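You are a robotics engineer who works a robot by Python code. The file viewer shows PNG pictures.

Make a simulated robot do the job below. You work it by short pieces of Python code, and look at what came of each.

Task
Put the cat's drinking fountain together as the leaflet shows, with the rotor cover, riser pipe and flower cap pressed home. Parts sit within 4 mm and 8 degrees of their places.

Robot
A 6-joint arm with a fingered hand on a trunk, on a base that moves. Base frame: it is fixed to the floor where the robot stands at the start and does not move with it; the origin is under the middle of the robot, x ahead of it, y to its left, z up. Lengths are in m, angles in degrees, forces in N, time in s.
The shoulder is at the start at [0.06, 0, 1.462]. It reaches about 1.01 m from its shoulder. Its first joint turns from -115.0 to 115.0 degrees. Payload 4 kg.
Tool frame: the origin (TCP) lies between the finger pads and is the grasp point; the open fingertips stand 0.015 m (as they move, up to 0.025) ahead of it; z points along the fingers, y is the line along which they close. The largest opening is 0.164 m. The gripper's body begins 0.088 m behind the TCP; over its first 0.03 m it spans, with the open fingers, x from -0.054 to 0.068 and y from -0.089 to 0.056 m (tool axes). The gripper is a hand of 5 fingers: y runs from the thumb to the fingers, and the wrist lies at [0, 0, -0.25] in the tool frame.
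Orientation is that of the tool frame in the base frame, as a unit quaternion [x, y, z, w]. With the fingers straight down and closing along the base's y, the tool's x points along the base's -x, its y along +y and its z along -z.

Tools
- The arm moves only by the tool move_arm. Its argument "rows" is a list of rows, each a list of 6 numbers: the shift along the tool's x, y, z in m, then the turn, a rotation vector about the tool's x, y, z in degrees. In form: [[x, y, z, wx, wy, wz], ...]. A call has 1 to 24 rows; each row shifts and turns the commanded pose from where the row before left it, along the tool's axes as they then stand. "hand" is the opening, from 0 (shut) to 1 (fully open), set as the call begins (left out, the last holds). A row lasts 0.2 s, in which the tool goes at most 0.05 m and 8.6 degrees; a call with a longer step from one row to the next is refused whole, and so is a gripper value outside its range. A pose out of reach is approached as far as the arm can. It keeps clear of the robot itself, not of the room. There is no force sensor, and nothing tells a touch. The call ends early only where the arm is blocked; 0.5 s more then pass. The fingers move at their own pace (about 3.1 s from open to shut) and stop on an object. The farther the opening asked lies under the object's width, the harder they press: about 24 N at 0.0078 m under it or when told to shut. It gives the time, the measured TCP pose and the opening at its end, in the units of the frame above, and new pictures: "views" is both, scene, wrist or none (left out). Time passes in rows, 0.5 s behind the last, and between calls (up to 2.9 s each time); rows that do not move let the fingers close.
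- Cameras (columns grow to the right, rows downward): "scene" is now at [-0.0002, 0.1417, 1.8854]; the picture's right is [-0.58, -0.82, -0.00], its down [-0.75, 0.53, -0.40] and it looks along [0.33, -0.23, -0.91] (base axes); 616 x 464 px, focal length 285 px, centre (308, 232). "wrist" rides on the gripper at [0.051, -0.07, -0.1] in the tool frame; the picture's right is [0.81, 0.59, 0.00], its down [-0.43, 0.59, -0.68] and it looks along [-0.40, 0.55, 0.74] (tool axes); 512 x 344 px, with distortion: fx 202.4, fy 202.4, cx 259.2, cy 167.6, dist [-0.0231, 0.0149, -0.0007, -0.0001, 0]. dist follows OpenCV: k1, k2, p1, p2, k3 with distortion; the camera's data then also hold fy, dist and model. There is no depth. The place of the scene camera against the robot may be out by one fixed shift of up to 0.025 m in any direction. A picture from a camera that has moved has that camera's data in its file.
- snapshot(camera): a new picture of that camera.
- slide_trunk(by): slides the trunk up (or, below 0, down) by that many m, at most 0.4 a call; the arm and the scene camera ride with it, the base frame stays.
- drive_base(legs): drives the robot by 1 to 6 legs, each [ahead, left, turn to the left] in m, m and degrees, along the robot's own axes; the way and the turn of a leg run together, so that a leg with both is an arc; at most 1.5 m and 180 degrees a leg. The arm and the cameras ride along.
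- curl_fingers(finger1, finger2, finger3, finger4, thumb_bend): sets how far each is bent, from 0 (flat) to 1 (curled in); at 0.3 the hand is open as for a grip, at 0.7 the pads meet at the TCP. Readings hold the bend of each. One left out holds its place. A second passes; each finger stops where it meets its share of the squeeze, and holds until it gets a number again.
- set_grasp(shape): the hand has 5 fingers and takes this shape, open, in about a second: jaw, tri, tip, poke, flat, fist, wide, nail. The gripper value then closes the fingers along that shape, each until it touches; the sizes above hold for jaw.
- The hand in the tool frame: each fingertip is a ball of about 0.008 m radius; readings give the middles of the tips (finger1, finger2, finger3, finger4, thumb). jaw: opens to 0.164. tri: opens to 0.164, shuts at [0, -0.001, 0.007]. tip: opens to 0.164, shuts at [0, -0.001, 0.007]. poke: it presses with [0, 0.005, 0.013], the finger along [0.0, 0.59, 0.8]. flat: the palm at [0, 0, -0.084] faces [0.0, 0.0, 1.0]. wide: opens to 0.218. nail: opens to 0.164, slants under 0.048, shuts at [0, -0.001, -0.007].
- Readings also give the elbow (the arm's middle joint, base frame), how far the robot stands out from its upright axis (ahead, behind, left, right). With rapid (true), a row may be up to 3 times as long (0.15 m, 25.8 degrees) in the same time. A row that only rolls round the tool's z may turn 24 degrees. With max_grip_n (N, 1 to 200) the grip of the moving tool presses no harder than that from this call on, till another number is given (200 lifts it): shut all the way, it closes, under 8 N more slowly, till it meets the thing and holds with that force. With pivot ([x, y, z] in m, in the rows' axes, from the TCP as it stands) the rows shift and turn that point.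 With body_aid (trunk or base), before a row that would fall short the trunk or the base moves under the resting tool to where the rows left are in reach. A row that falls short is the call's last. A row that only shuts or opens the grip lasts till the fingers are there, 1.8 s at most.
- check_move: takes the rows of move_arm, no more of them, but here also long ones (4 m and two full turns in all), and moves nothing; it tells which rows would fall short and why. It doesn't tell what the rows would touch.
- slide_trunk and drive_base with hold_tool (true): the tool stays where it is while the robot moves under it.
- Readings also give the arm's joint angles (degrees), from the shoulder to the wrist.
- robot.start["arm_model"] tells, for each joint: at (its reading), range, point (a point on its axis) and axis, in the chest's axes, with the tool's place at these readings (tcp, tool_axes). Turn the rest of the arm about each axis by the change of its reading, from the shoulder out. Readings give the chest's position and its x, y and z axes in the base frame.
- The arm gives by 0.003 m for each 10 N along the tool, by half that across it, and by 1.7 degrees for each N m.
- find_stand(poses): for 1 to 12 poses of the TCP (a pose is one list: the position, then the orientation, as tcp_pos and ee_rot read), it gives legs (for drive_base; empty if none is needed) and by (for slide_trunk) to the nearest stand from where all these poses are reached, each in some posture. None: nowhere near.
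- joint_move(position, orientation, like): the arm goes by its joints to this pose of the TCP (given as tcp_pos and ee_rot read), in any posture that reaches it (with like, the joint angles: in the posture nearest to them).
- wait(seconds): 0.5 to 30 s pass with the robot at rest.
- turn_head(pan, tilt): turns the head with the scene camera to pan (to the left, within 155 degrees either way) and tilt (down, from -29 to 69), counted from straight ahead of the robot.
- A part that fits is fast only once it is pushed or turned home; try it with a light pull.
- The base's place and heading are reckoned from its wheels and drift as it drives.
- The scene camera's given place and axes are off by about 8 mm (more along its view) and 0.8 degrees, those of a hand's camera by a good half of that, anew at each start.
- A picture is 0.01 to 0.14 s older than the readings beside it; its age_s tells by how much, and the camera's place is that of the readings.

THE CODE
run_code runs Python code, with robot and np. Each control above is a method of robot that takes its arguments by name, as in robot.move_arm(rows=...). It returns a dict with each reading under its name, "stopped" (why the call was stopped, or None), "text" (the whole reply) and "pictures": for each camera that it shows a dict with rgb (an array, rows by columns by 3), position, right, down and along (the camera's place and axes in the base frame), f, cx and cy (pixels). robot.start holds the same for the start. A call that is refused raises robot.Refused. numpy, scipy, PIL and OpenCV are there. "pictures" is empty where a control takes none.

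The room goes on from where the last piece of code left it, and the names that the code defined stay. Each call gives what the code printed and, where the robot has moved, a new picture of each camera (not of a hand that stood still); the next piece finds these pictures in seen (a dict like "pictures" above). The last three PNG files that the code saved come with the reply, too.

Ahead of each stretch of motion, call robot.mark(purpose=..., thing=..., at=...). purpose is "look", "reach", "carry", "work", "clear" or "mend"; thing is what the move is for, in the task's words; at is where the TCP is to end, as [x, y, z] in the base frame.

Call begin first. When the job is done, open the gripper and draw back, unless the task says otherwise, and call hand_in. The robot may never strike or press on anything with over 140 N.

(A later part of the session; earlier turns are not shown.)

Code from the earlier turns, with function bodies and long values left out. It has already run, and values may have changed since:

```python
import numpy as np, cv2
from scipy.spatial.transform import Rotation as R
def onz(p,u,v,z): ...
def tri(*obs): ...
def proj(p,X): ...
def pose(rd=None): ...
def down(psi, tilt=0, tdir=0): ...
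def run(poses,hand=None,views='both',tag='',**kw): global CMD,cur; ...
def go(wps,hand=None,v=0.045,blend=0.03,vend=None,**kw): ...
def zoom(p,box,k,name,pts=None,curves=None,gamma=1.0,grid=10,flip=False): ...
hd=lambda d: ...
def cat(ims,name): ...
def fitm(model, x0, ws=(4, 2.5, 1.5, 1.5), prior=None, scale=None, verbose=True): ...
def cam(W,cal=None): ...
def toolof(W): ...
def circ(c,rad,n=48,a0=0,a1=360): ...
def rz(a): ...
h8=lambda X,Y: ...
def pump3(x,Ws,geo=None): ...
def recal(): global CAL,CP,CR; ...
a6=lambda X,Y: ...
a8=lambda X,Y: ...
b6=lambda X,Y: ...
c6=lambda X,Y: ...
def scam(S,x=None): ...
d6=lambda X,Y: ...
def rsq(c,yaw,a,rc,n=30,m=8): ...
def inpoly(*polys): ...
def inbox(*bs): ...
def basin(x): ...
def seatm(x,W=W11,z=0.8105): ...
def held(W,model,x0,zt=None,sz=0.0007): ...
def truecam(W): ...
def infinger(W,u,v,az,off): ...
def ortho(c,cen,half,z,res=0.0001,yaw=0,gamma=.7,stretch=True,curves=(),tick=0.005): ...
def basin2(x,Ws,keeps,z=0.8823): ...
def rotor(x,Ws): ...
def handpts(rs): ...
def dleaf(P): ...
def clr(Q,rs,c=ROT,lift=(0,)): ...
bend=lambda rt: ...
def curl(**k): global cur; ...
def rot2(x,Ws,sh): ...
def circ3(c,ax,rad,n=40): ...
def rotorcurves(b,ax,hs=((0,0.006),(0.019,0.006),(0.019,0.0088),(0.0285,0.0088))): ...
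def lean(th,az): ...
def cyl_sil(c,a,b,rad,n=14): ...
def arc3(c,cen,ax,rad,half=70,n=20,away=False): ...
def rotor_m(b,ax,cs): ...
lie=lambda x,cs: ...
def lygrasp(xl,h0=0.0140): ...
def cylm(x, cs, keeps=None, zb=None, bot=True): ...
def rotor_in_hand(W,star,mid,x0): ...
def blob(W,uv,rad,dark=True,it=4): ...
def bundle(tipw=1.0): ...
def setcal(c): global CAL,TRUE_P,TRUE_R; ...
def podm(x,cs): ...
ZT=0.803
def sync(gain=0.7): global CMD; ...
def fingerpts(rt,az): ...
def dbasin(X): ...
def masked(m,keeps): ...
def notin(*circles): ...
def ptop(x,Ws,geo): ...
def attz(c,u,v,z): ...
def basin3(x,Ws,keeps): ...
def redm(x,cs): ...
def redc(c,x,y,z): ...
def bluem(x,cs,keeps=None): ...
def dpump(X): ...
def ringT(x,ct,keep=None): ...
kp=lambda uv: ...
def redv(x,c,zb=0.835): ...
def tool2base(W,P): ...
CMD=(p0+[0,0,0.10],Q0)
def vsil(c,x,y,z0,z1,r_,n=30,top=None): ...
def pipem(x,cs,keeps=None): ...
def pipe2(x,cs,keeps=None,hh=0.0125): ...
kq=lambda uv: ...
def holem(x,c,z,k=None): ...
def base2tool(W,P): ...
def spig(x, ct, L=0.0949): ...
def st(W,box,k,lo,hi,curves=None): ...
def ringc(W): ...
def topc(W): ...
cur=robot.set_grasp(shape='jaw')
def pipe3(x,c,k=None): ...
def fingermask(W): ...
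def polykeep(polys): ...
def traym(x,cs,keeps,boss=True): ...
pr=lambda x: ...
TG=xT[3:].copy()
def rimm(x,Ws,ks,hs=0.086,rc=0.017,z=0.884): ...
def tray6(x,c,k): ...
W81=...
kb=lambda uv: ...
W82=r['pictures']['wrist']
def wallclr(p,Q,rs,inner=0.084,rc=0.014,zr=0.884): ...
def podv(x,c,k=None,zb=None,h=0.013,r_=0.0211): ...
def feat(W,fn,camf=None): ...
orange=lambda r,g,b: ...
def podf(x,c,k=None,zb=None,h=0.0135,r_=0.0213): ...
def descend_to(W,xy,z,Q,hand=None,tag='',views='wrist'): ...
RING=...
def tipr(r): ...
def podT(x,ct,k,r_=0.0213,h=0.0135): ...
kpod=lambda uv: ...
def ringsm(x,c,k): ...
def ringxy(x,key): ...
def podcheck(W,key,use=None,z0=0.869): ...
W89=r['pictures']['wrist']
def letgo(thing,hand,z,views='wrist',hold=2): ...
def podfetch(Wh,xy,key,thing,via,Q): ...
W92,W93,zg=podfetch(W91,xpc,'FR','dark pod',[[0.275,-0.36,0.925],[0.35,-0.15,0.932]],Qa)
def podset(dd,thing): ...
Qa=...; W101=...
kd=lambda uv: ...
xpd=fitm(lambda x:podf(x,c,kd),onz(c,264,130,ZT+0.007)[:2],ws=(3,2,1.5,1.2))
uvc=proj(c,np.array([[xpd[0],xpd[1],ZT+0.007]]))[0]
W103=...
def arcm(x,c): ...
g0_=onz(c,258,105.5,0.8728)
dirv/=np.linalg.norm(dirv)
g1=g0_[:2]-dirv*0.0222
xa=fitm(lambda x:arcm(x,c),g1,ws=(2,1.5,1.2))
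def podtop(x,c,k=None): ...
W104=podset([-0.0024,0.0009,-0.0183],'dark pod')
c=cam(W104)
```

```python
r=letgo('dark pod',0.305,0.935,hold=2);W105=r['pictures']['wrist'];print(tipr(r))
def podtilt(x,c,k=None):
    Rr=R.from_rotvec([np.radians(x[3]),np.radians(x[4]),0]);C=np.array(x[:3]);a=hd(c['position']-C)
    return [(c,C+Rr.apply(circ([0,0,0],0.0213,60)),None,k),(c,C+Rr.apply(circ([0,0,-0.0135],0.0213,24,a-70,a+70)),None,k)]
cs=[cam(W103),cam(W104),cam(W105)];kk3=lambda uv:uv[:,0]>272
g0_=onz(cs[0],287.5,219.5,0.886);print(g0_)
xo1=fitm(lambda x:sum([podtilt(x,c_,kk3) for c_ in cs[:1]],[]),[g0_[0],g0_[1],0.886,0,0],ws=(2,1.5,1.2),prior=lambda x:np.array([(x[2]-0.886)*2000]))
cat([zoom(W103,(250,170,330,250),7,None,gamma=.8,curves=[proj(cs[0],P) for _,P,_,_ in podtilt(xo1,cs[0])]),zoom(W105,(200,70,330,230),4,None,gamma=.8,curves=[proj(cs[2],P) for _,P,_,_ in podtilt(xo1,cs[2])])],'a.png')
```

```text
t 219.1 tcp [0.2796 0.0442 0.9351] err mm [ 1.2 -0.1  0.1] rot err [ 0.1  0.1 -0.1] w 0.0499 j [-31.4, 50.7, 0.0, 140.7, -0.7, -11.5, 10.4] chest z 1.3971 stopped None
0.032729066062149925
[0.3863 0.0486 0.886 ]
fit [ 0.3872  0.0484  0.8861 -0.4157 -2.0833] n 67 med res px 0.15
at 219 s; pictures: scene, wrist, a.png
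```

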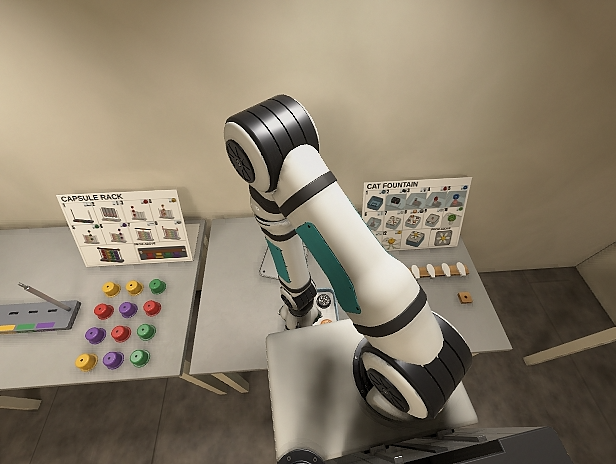

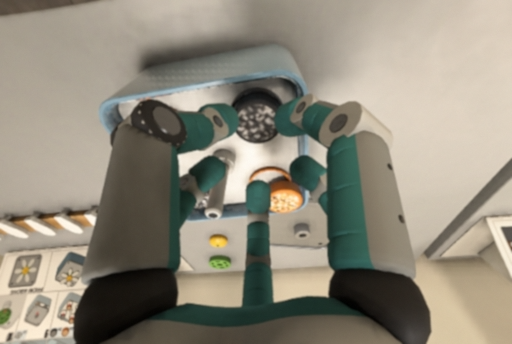

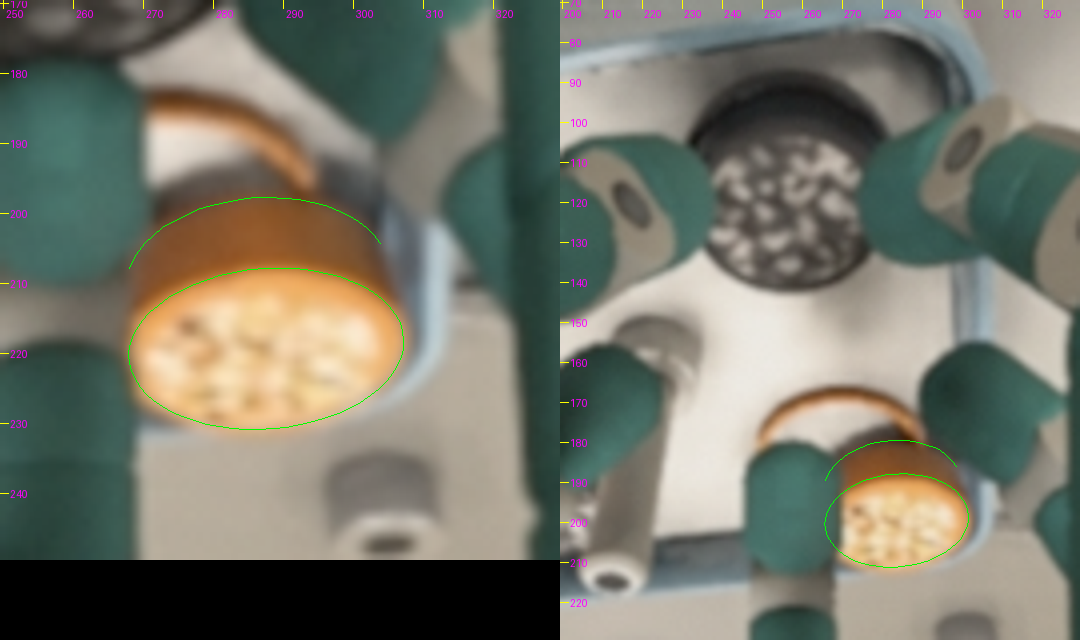

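```python
Qa=down(-86.3)
robot.mark(purpose='mend',thing='orange pod',at=[0.3678,0.0353,0.898])
r=go([(np.array([0.30,0.068,0.95]),down(-72)),(np.array([0.3865,0.056,0.945]),Qa),(np.array([0.3865,0.0488,0.912]),Qa)],hand=0.03,v=0.035,blend=0.025,vend=0.01,views='wrist',tag='over stray pod')
W106=r['pictures']['wrist'];c=cam(W106);print(r['fingertips'],toolof(W106)[0])
zoom(W106,(170,40,350,200),6,'a.png',gamma=.8,curves=[proj(c,P) for _,P,_,_ in podtilt(xo1,c)]+[proj(c,circ([0.3678,0.0353,0.8728],0.0222))])
```

```text
t 221.0 tcp [0.3879 0.048  0.9135] err mm [ 1.4 -0.8  1.5] rot err [-0.2  0.3 -0.1] w 0.0047 j [-23.1, 55.1, 0.0, 124.4, -1.3, 0.6, 20.6] chest z 1.3972 stopped None
[[0.0117, -0.0044, 0.0083], [0.0071, 0.0097, 0.0072], [-0.0075, 0.0104, 0.0068], [-0.0105, -0.0042, 0.0084], [0.0001, -0.012, 0.0074]] [0.3871 0.0485 0.9128]
at 221 s; pictures: scene, wrist, a.png
```

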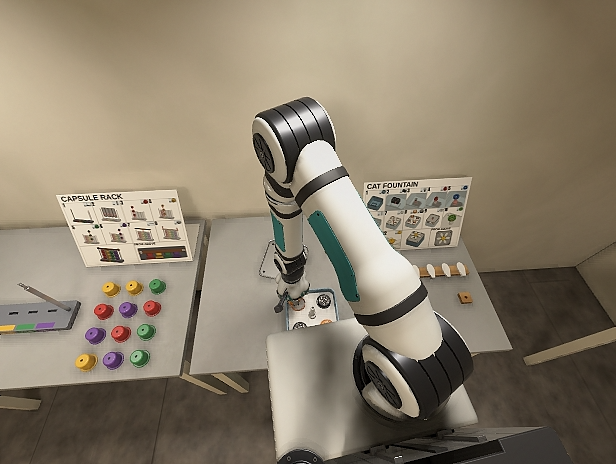

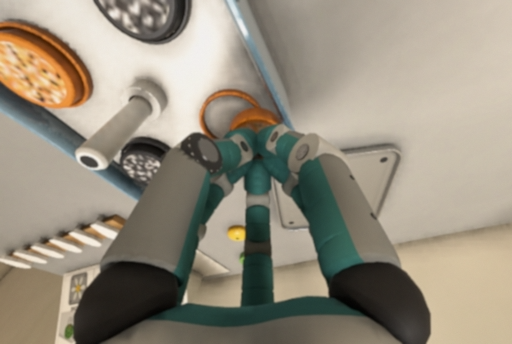

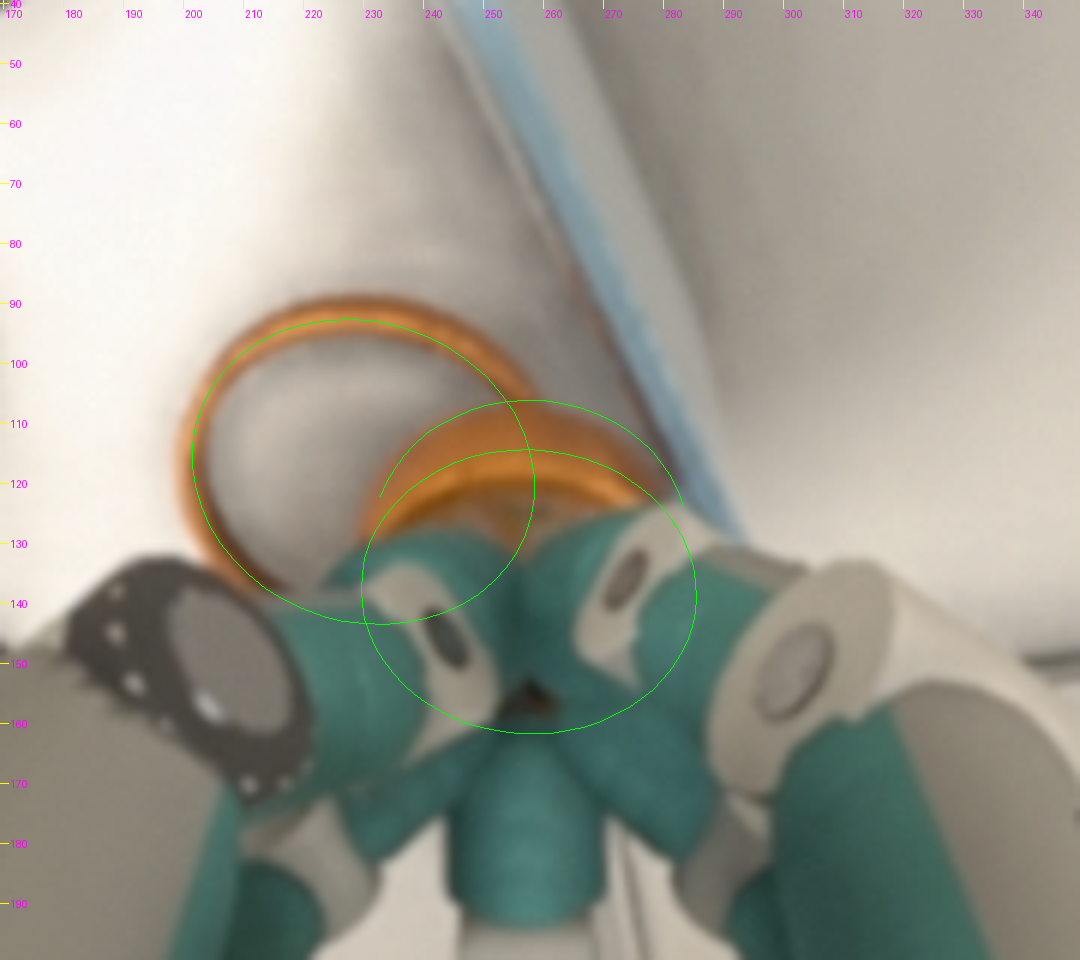

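```python
kr=lambda uv:(uv[:,1]<130)&~((uv[:,0]>226)&(uv[:,1]>102))
def ring1(x,c,k,z=0.8685):
    C=np.array([x[0],x[1],z]);a=hd(c['position']-C);Ro,Ri,hr=TG[4:7]
    return [(c,circ(C,Ro,30,a-70,a+70),None,k),(c,circ(C+[0,0,hr],Ri,30,a-70,a+70),None,k)]
xg=fitm(lambda x:ring1(x,c,kr),[0.3693,0.0345],ws=(1.5,1.2))
kq2=lambda uv:(uv[:,1]<125)
xo2=fitm(lambda x:podtilt([x[0],x[1],0.8863,0,0],c,kq2)[1:],[0.3868,0.0476],ws=(2,1.2))
zoom(W106,(190,75,300,150),8,'a.png',gamma=.8,curves=[proj(c,P) for _,P,_,_ in podtilt([xo2[0],xo2[1],0.8863,0,0],c)+ring1(xg,c,None)])
dv=np.r_[xg-xo2,0];print(dv,np.linalg.norm(dv))
```

```text
fit [0.3696 0.0353] n 43 med res px 0.1
fit [0.3871 0.0471] n 24 med res px 0.17
[-0.0175 -0.0118  0.    ] 0.021081024750454213
at 221 s; pictures: a.png
```

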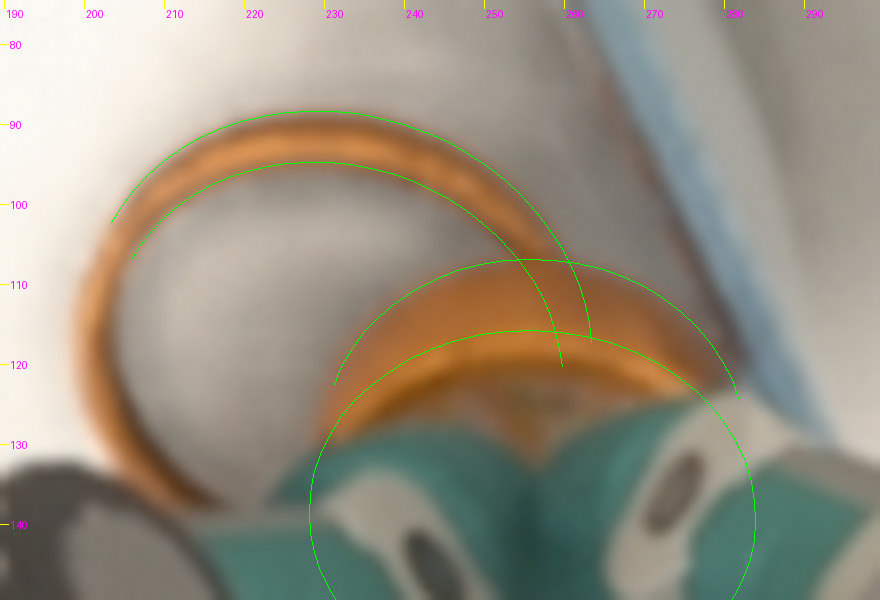

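```python
p0=CMD[0].copy();d0=np.array([-0.0016,-0.0024,-0.0136])
ps=[p0+d0*[1,1,0.5],p0+d0*[1,1,0.85],p0+d0]
for f_,dz in((0.15,0),(0.4,0),(0.65,0),(0.85,-0.0005),(1.0,-0.0012),(1.04,-0.002)): ps.append(p0+d0+dv*f_+[0,0,dz])
r=run([(p,Qa) for p in ps],views='wrist',tag='slide pod');W107=r['pictures']['wrist'];c=cam(W107);print(r['fingertips'],toolof(W107)[0])
zoom(W107,(190,75,330,200),7,'a.png',gamma=.8,curves=[proj(c,P) for _,P,_,_ in ring1(xg,c,None)])
```

```text
t 223.2 tcp [0.3676 0.0323 0.9021] err mm [ 0.9 -1.8  5.7] rot err [-0.1 -0.1  0.1] w 0.0055 j [-22.0, 56.7, 0.0, 126.8, 0.2, -3.6, 18.1] chest z 1.398 stopped None
[[0.0101, -0.0042, 0.0065], [0.0055, 0.0066, 0.0063], [-0.0066, 0.007, 0.0071], [-0.0118, -0.005, 0.0064], [0.0001, -0.012, 0.0074]] [0.3685 0.0327 0.9019]
at 223 s; pictures: scene, wrist, a.png
```

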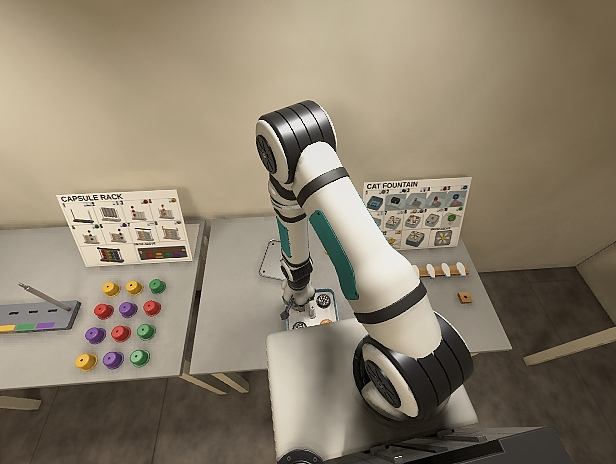

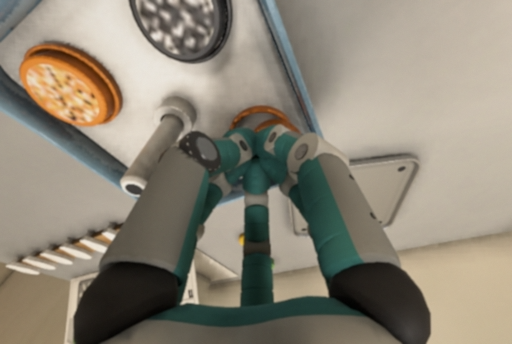

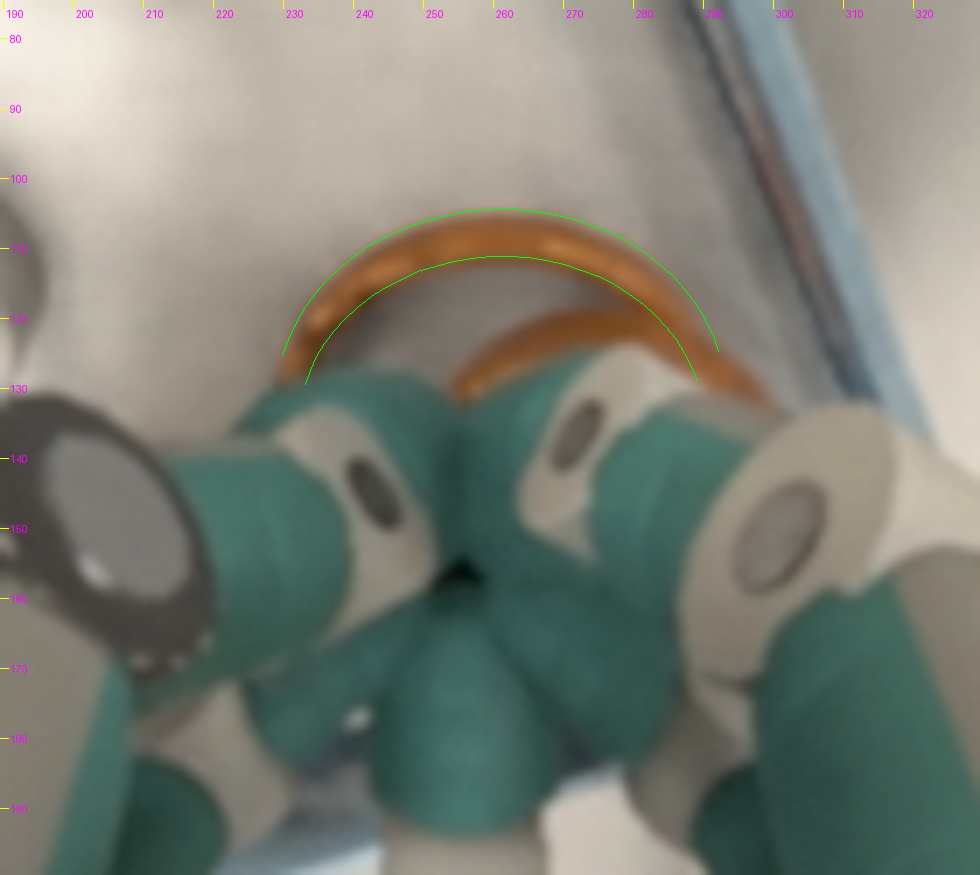

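```python
p0=CMD[0].copy()
r=run([(p0+[0.001,0.001,z],Qa) for z in(0.006,0.014,0.022,0.026,0.026)],hand=0.36,views='both',tag='off stray pod');W108=r['pictures']['wrist'];S15=r['pictures']['scene'];c=cam(W108);print(tipr(r),toolof(W108)[0])
zoom(W108,(190,60,340,190),7,'a.png',gamma=.8,curves=[proj(c,P) for _,P,_,_ in ring1(xg,c,None)])
```

```text
t 224.5 tcp [0.3689 0.0346 0.9235] err mm [ 1.2 -0.5  1.1] rot err [-0.1  0.1  0. ] w 0.0582 j [-22.1, 52.8, 0.0, 128.8, 1.2, -1.5, 17.2] chest z 1.3979 stopped None
0.037434641621637524 [0.3692 0.0358 0.9233]
at 225 s; pictures: scene, wrist, a.png
```

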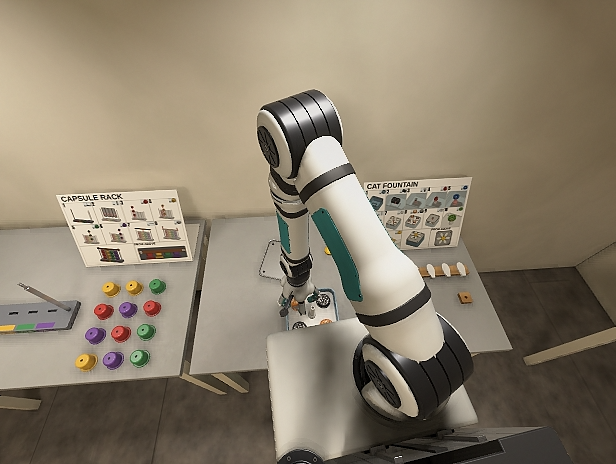

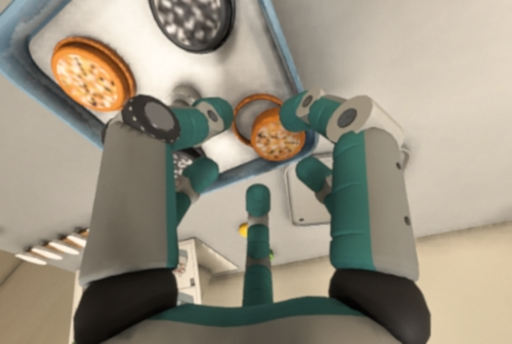

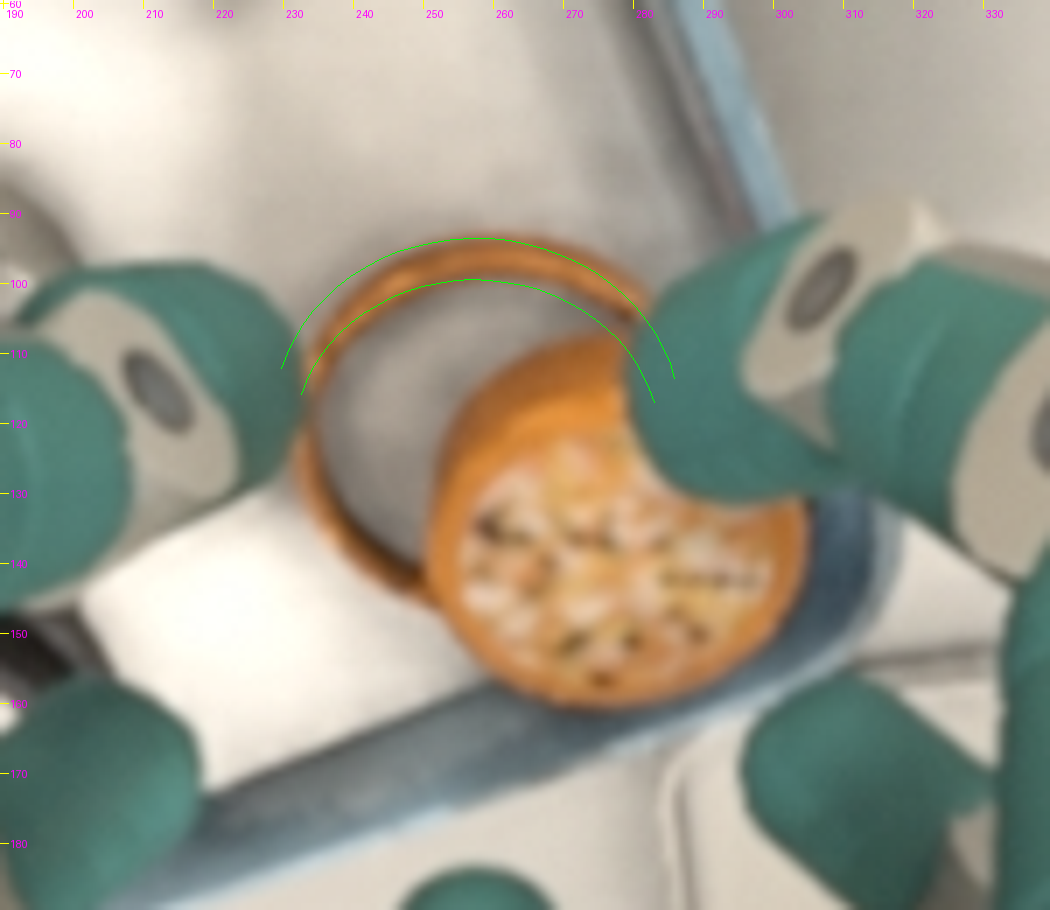

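```python
kq3=lambda uv:~((uv[:,0]>277)&(uv[:,1]<133))
g0_=onz(c,277.5,138,0.887)
xo3=fitm(lambda x:podtilt(x,c,kq3),[g0_[0],g0_[1],0.887,0,0],ws=(2.5,1.5,1.2),prior=lambda x:np.array([(x[2]-0.887)*300]))
kr2=lambda uv:(uv[:,0]>233)&(uv[:,0]<279)&((uv[:,1]<106)|(uv[:,0]<247))
xg2=fitm(lambda x:ring1(x,c,kr2,0.869),xg+[0.001,0.001],ws=(2,1.5,1.2))
def rimcurves(cen,z=0.885): return [rsq([cen[0],cen[1],z],-5.3,0.088,0.018),rsq([cen[0],cen[1],z],-5.3,0.084,0.014)]
cenB=xg2-rz(-5.55).apply([0.0443,0.0443,0])[:2];print(cenB,xo3[:2]-xg2,np.linalg.norm(xo3[:2]-xg2),hd(np.r_[xo3[:2]-xg2,0]))
zoom(W108,(200,40,340,200),6,'a.png',gamma=.8,curves=[proj(c,P) for _,P,_,_ in ring1(xg2,c,None,0.869)+podtilt(xo3,c)]+[proj(c,P) for P in rimcurves(cenB)])
```

```text
fit [ 0.3803  0.0474  0.8917 -0.0756 -0.093 ] n 62 med res px 0.1
fit [0.3705 0.0381] n 44 med res px 0.18
[ 0.3221 -0.0017] [0.0098 0.0092] 0.013439726334370008 43.358836645216954
at 225 s; pictures: a.png
```

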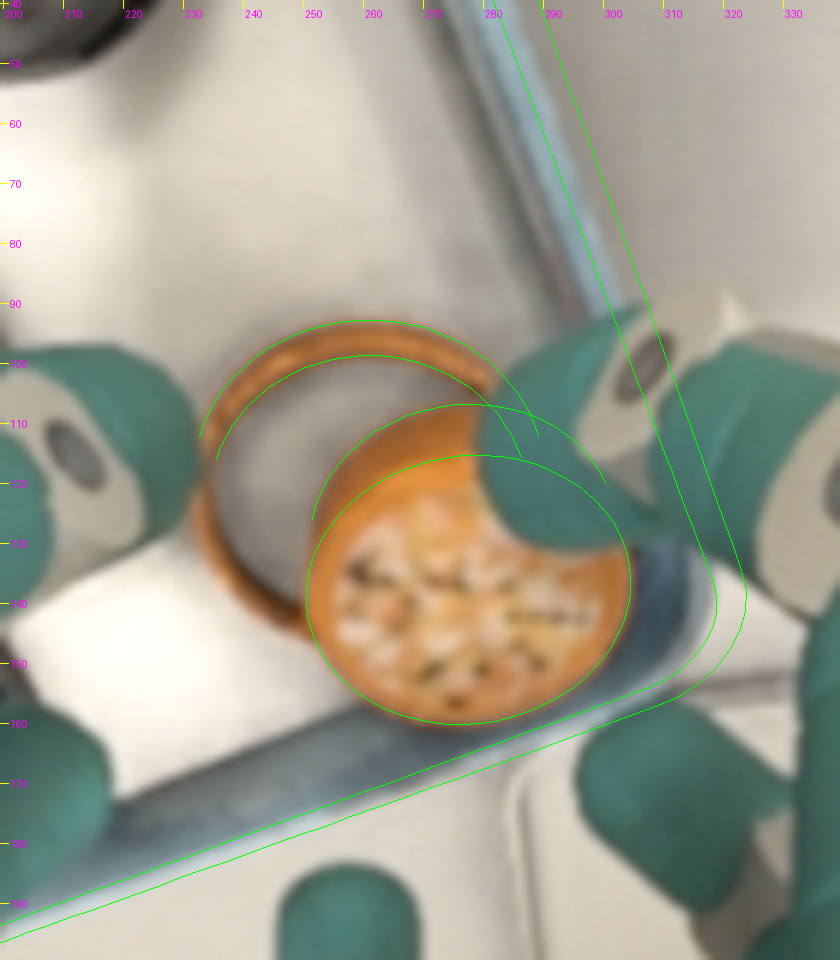

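```python
cen0=(0.3690,0.0360)
xo3=fitm(lambda x:podtilt([x[0],x[1],0.887,0,0],c,kq3)[:1],[0.3836,0.046],ws=(2.5,1.5,1.2))
cat([ortho(c,cen0,0.055,0.886,res=0.00015,yaw=-5.4,tick=0.005),ortho(c,cen0,0.055,0.873,res=0.00015,yaw=-5.4,tick=0.005)],'a.png')
print(rz(5.4).apply(np.r_[xo3-cen0,0])*1000, rz(5.4).apply(toolof(W108)[0]-[*cen0,0])*1000)
```

```text
fit [0.3834 0.0452] n 47 med res px 0.32
[13.4827 10.5037  0.    ] [  0.2224  -0.1328 923.3098]
at 225 s; pictures: a.png
```

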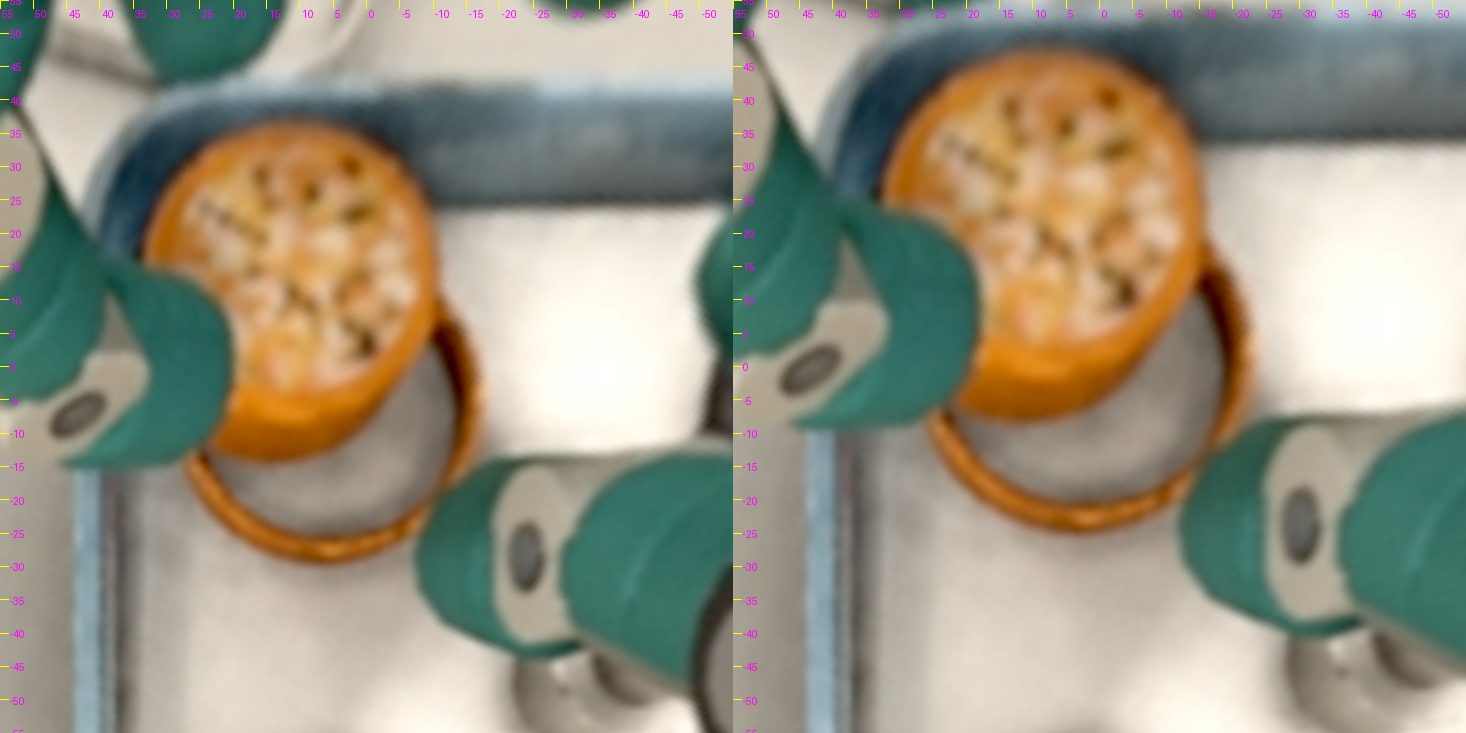

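```python
curl(finger2=bend(0.0465))
print(cur['fingertips'],cur['tcp_pos'])
W109=robot.snapshot(camera='wrist')['pictures']['wrist']
tp=np.array(cur['fingertips']);P=tool2base(W109,tp)
print(np.round(rz(5.4).apply(P-[*cen0,0])*1000,1))
```

```text
t 225.6 bend [0.56, 0.51, 0.56, 0.55, 0.56] tips r [37.2 47.3 37.7 37.9 37.2] z [5.7 7.4 6.2 6.9 6.3]
[[0.0352, -0.0121, 0.0057], [0.0275, 0.0385, 0.0074], [-0.0218, 0.0307, 0.0062], [-0.0359, -0.012, 0.0069], [0.0001, -0.0372, 0.0063]] [0.3689, 0.0346, 0.9234]
[[-17.3  32.7 917.4]
 [ 33.9  33.2 915.7]
 [ 34.1 -16.7 917. ]
 [ -5.8 -37.5 916.4]
 [-36.4  -6.  917. ]]
at 226 s; pictures: scene, wrist
```

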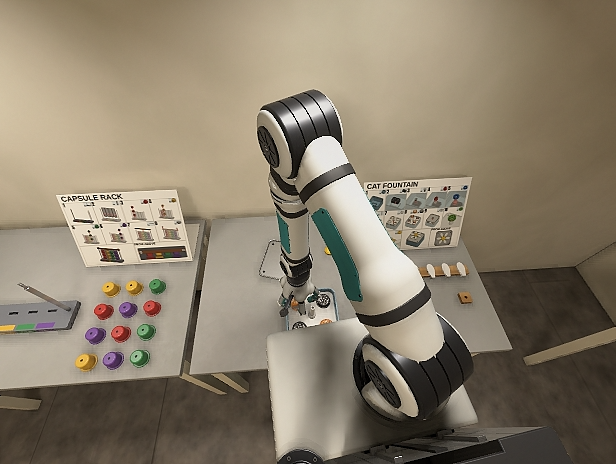

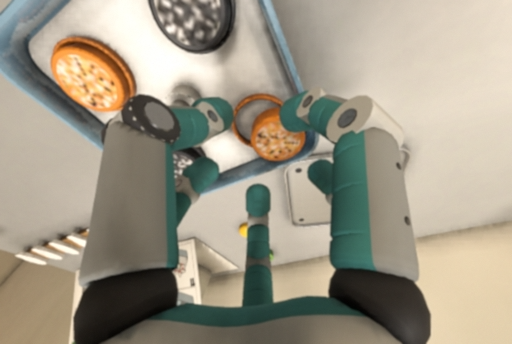

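```python
b0=np.array([33.9,33.2,915.7]);p0=CMD[0].copy()
pts=[(33.3,31.2,906),(33,30.5,898),(32.6,30.1,894.5),(29.8,27.4,890.8),(26.5,24,888.5),(24.2,21.7,887.6),(22.5,20.1,887.2)]
r=run([(p0+rz(-5.4).apply((np.array(q)-b0)/1000),Qa) for q in pts],views='wrist',tag='push pod')
W110=r['pictures']['wrist'];c=cam(W110);print(r['fingertips'],toolof(W110)[0])
zoom(W110,(200,80,350,210),7,'a.png',gamma=.8)
```

```text
t 227.3 tcp [0.3593 0.0242 0.8966] err mm [4.1 1.1 2.7] rot err [ 0.2 -0.5  0. ] w 0.0288 j [-21.0, 57.7, 0.0, 128.3, -0.9, -6.7, 18.2] chest z 1.398 stopped None
[[0.0352, -0.0121, 0.0057], [0.0311, 0.0438, 0.0068], [-0.0218, 0.0307, 0.0062], [-0.0359, -0.012, 0.0069], [0.0001, -0.0372, 0.0063]] [0.3588 0.0255 0.8963]
at 227 s; pictures: scene, wrist, a.png
```

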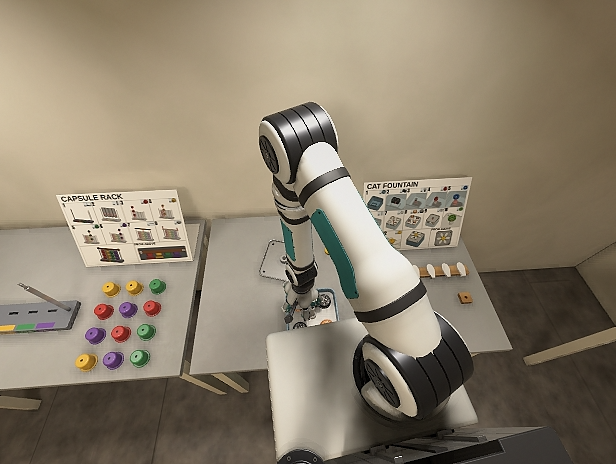

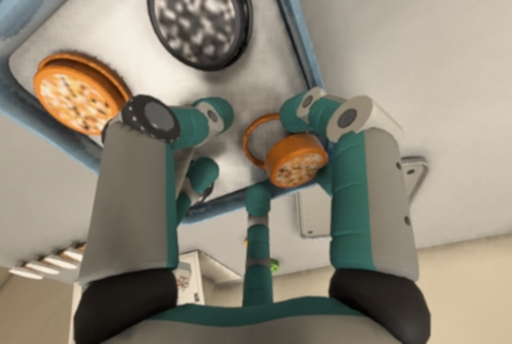

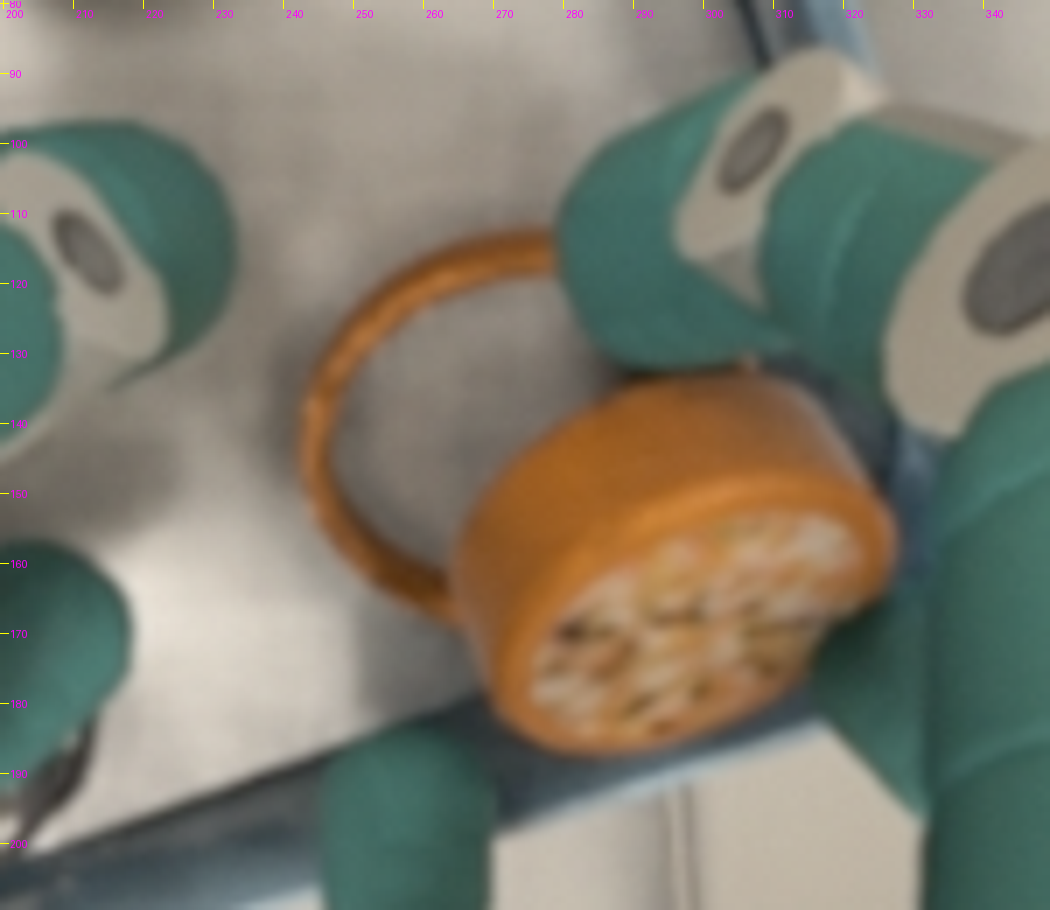

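```python
kq4=lambda uv:~((uv[:,0]>313)&(uv[:,1]>162))&(uv[:,0]<329)
def podtilt2(x,c,k=None,R_=0.0217):
    Rr=R.from_rotvec([np.radians(x[3]),np.radians(x[4]),0]);C=np.array(x[:3]);a=hd(Rr.inv().apply(c['position']-C))
    return [(c,C+Rr.apply(circ([0,0,0],R_,60)),None,k),(c,C+Rr.apply(circ([0,0,-0.0135],R_,24,a-70,a+70)),None,k)]
g0_=onz(c,298.5,167.5,0.889)
xo4=fitm(lambda x:podtilt2(x,c,kq4),[g0_[0],g0_[1],0.889,-10,14],ws=(4,2.5,1.5,1.2),prior=lambda x:np.array([(x[2]-0.889)*300]))
kr3=lambda uv:(uv[:,0]<277)&((uv[:,1]<130)|(uv[:,0]<262))
def ring2(x,c,k,z=0.8695):
    C=np.array([x[0],x[1],z]);a=hd(c['position']-C);Ro,Ri,hr=TG[4:7]
    return [(c,circ(C,Ro,30,a-70,a+70),None,k),(c,circ(C+[0,0,hr],Ri,30,a-70,a+70),None,k),(c,circ(C+[0,0,hr],Ro,30,a+100,a+260),None,k),(c,circ(C,Ri,30,a+110,a+250),None,k)]
xg3=fitm(lambda x:ring2(x,c,kr3),[0.3695,0.037],ws=(3,2,1.5,1.2))
tp=np.array(cur['fingertips']);P=tool2base(W110,tp)
B=lambda P:np.round(rz(5.4).apply(np.array(P)-[xg3[0],xg3[1],0])*1000,1)
print('tips',B(P));print('pod top',B(xo4[:3]),'tilt',np.hypot(*xo4[3:]),'toward',hd(R.from_rotvec(np.radians([xo4[3],xo4[4],0])).apply([0,0,1]))+5.4)
zoom(W110,(225,95,345,205),8,'a.png',gamma=.8,curves=[proj(c,P) for _,P,_,_ in ring2(xg3,c,None)+podtilt2(xo4,c)],pts=proj(c,P))
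ortho(c,(0.3206,-0.005),0.10,0.885,res=0.00022,yaw=-5.4,tick=0.01).save('b.png')
```

```text
fit [ 0.3816  0.046   0.8934 -8.9972 16.332 ] n 77 med res px 0.11
fit [0.3681 0.0365] n 49 med res px 0.14
tips [[-25.7  21.1 890.6]
 [ 30.1  25.8 890.1]
 [ 25.5 -28.5 890.3]
 [-14.5 -49.1 889.1]
 [-45.  -17.5 889.6]]
pod top [ 12.5  10.7 893.4] tilt 18.646250094964188 toward 34.2501540027156
at 227 s; pictures: a.png, b.png
```

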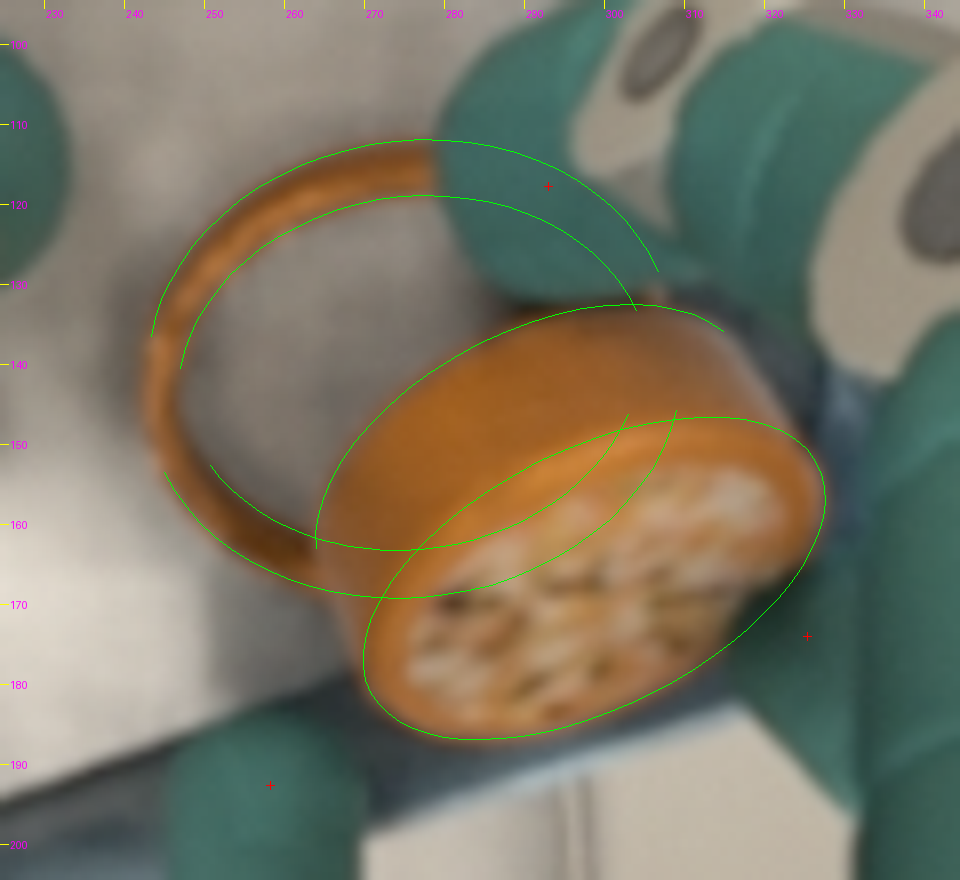

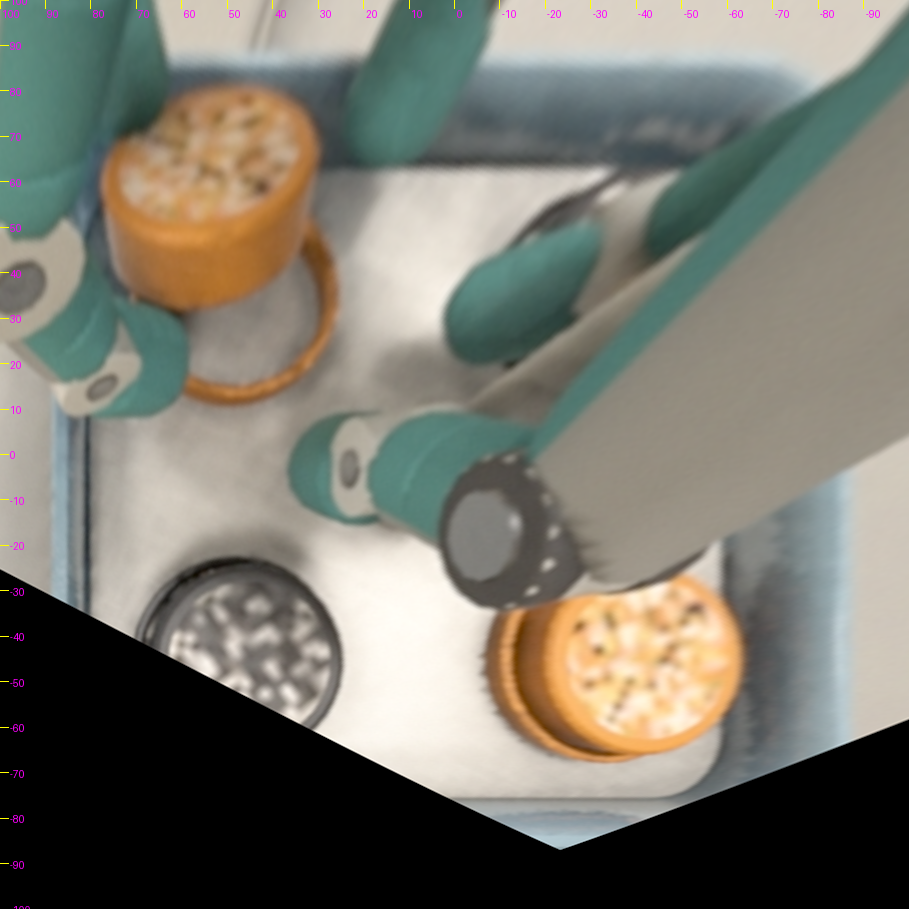

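```python
p0=CMD[0].copy()
r=run([(p0+rz(-5.4).apply(np.array(q)/1000),Qa) for q in((3.5,3.2,1),(7,6.5,3),(9,8.5,7),(9.5,9.5,13),(9.5,10,17))],views='wrist',tag='back off pod')
curl(finger1=bend(0.0335),finger2=bend(0.09),finger3=bend(0.0335))
W111=robot.snapshot(camera='wrist')['pictures']['wrist'];c=cam(W111);print(toolof(W111)[0])
zoom(W111,(200,70,350,200),7,'a.png',gamma=.8)
```

```text
t 228.8 tcp [0.3662 0.0315 0.9112] err mm [ 0.6 -0.7  0.3] rot err [-0.1  0.1 -0.1] w 0.0288 j [-21.8, 54.9, 0.0, 128.1, 0.7, -2.9, 17.4] chest z 1.3979 stopped None
t 230.1 bend [0.57, 0.41, 0.57, 0.55, 0.56] tips r [35.2 68.4 35.3 37.9 37.2] z [7.1 7.3 7.2 6.9 6.3]
[0.3663 0.0326 0.9125]
at 230 s; pictures: scene, wrist, a.png
```

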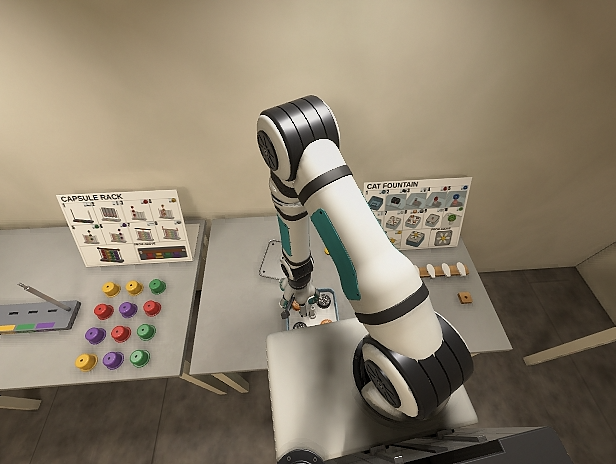

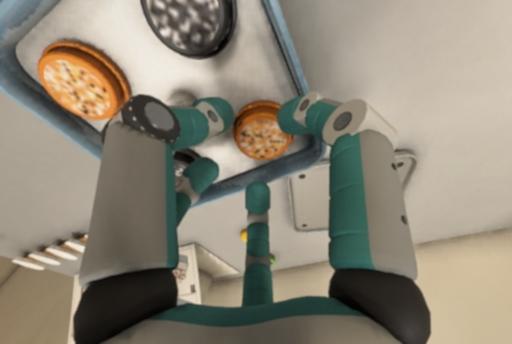

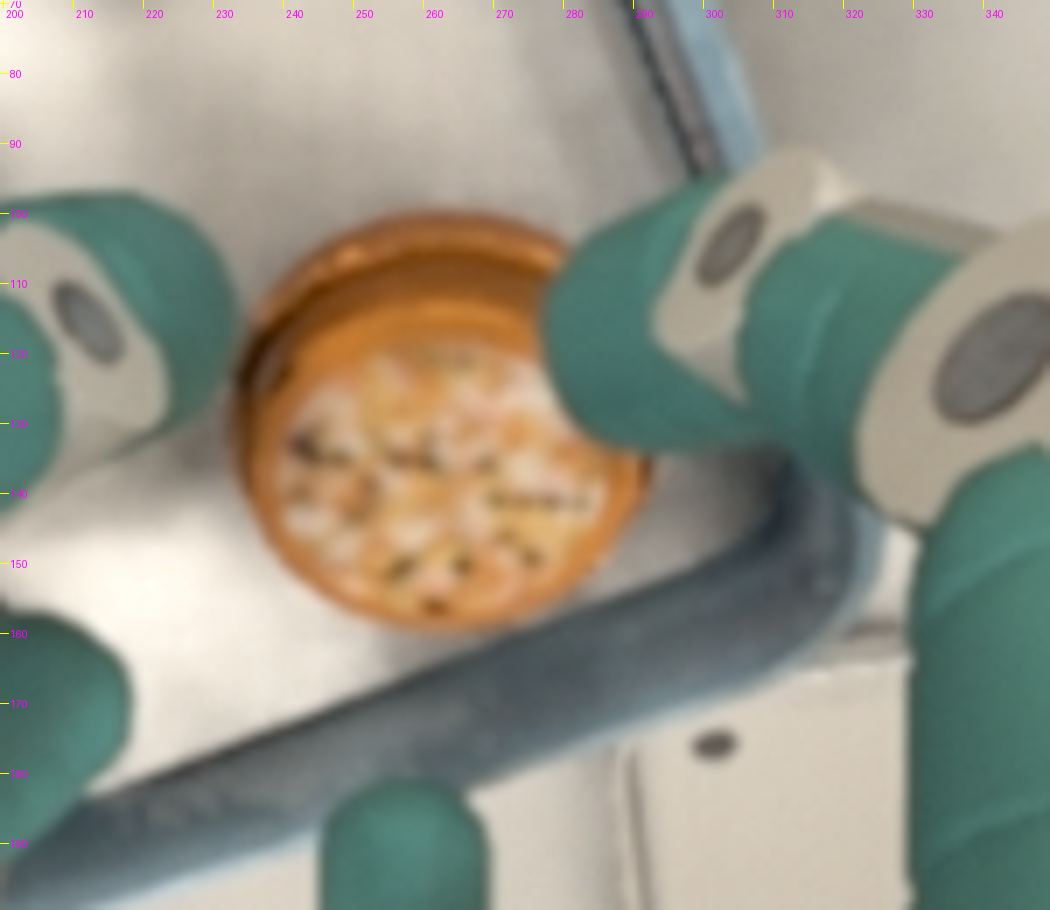

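```python
kq5=lambda uv:~((uv[:,0]>275)&(uv[:,1]<136))
def podtop(x,c,k=None,R_=0.0217):
    Rr=R.from_rotvec([np.radians(x[3]),np.radians(x[4]),0]);C=np.array(x[:3]);return [(c,C+Rr.apply(circ([0,0,0],R_,70)),None,k)]
fits=[]
for (u,v),k_ in(((263.5,136),kq5),((77,87),None),((186,20),None)):
    g0_=onz(c,u,v,0.883)
    x=fitm(lambda x:podtop([x[0],x[1],0.883,0,0],c,k_),g0_[:2],ws=(4,2.5,1.5),verbose=False)
    x=fitm(lambda x:podtop(x,c,k_),[x[0],x[1],0.883,0,0],ws=(1.5,1.2,1.2));fits.append(x)
    print(np.round(rz(5.5).apply(x[:3]-[0.3206,-0.005,0])*1000,1))
zoom(W111,(20,0,320,170),4,'a.png',gamma=.8,curves=[proj(c,podtop(x,c)[0][1]) for x in fits])
ortho(c,(0.3690,0.0355),0.035,0.883,res=0.0001,yaw=-5.4,tick=0.005).save('b.png')
```

```text
fit [ 0.3692  0.0355  0.8821 -1.646  -0.9665] n 59 med res px 0.15
[ 44.5  45.  882.1]
fit [ 0.2717 -0.0452  0.883  -0.8687 -0.3817] n 69 med res px 0.09
[-44.8 -44.7 883. ]
fit [ 0.2837  0.0432  0.8863 11.5286 17.1383] n 43 med res px 0.1
[-41.3  44.5 886.3]
at 230 s; pictures: a.png, b.png
```

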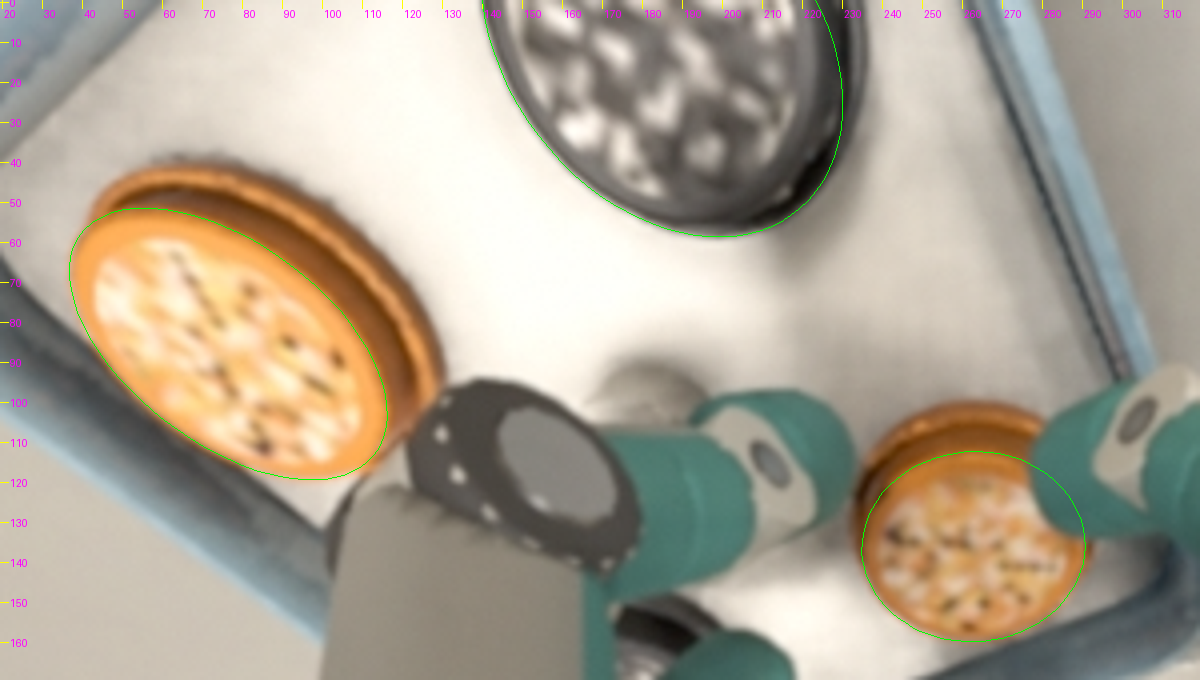

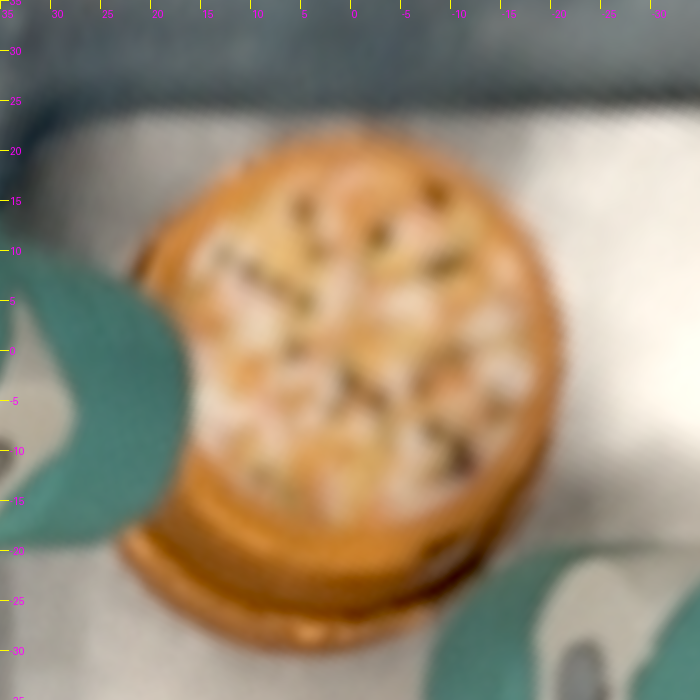

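```python
cat([zoom(W101,(0,20,190,210),4,None,gamma=.9),zoom(W82,(380,110,512,240),6,None,gamma=.9)],'a.png')
cat([ortho(cam(W),(0.584,0.058),0.13,0.808,res=0.0004,tick=0.02,yaw=-22.5) for W in(W101,W81)],'b.png')
print(tri((cam(W101),60.5,161.5),(cam(W82),454,199.5),(cam(W81),433,177),(cam(W93),470.5,152)))
```

```text
(array([0.5856, 0.0574, 0.8271]), [0.001, 0.001, 0.0008, 0.0008])
at 230 s; pictures: a.png, b.png
```

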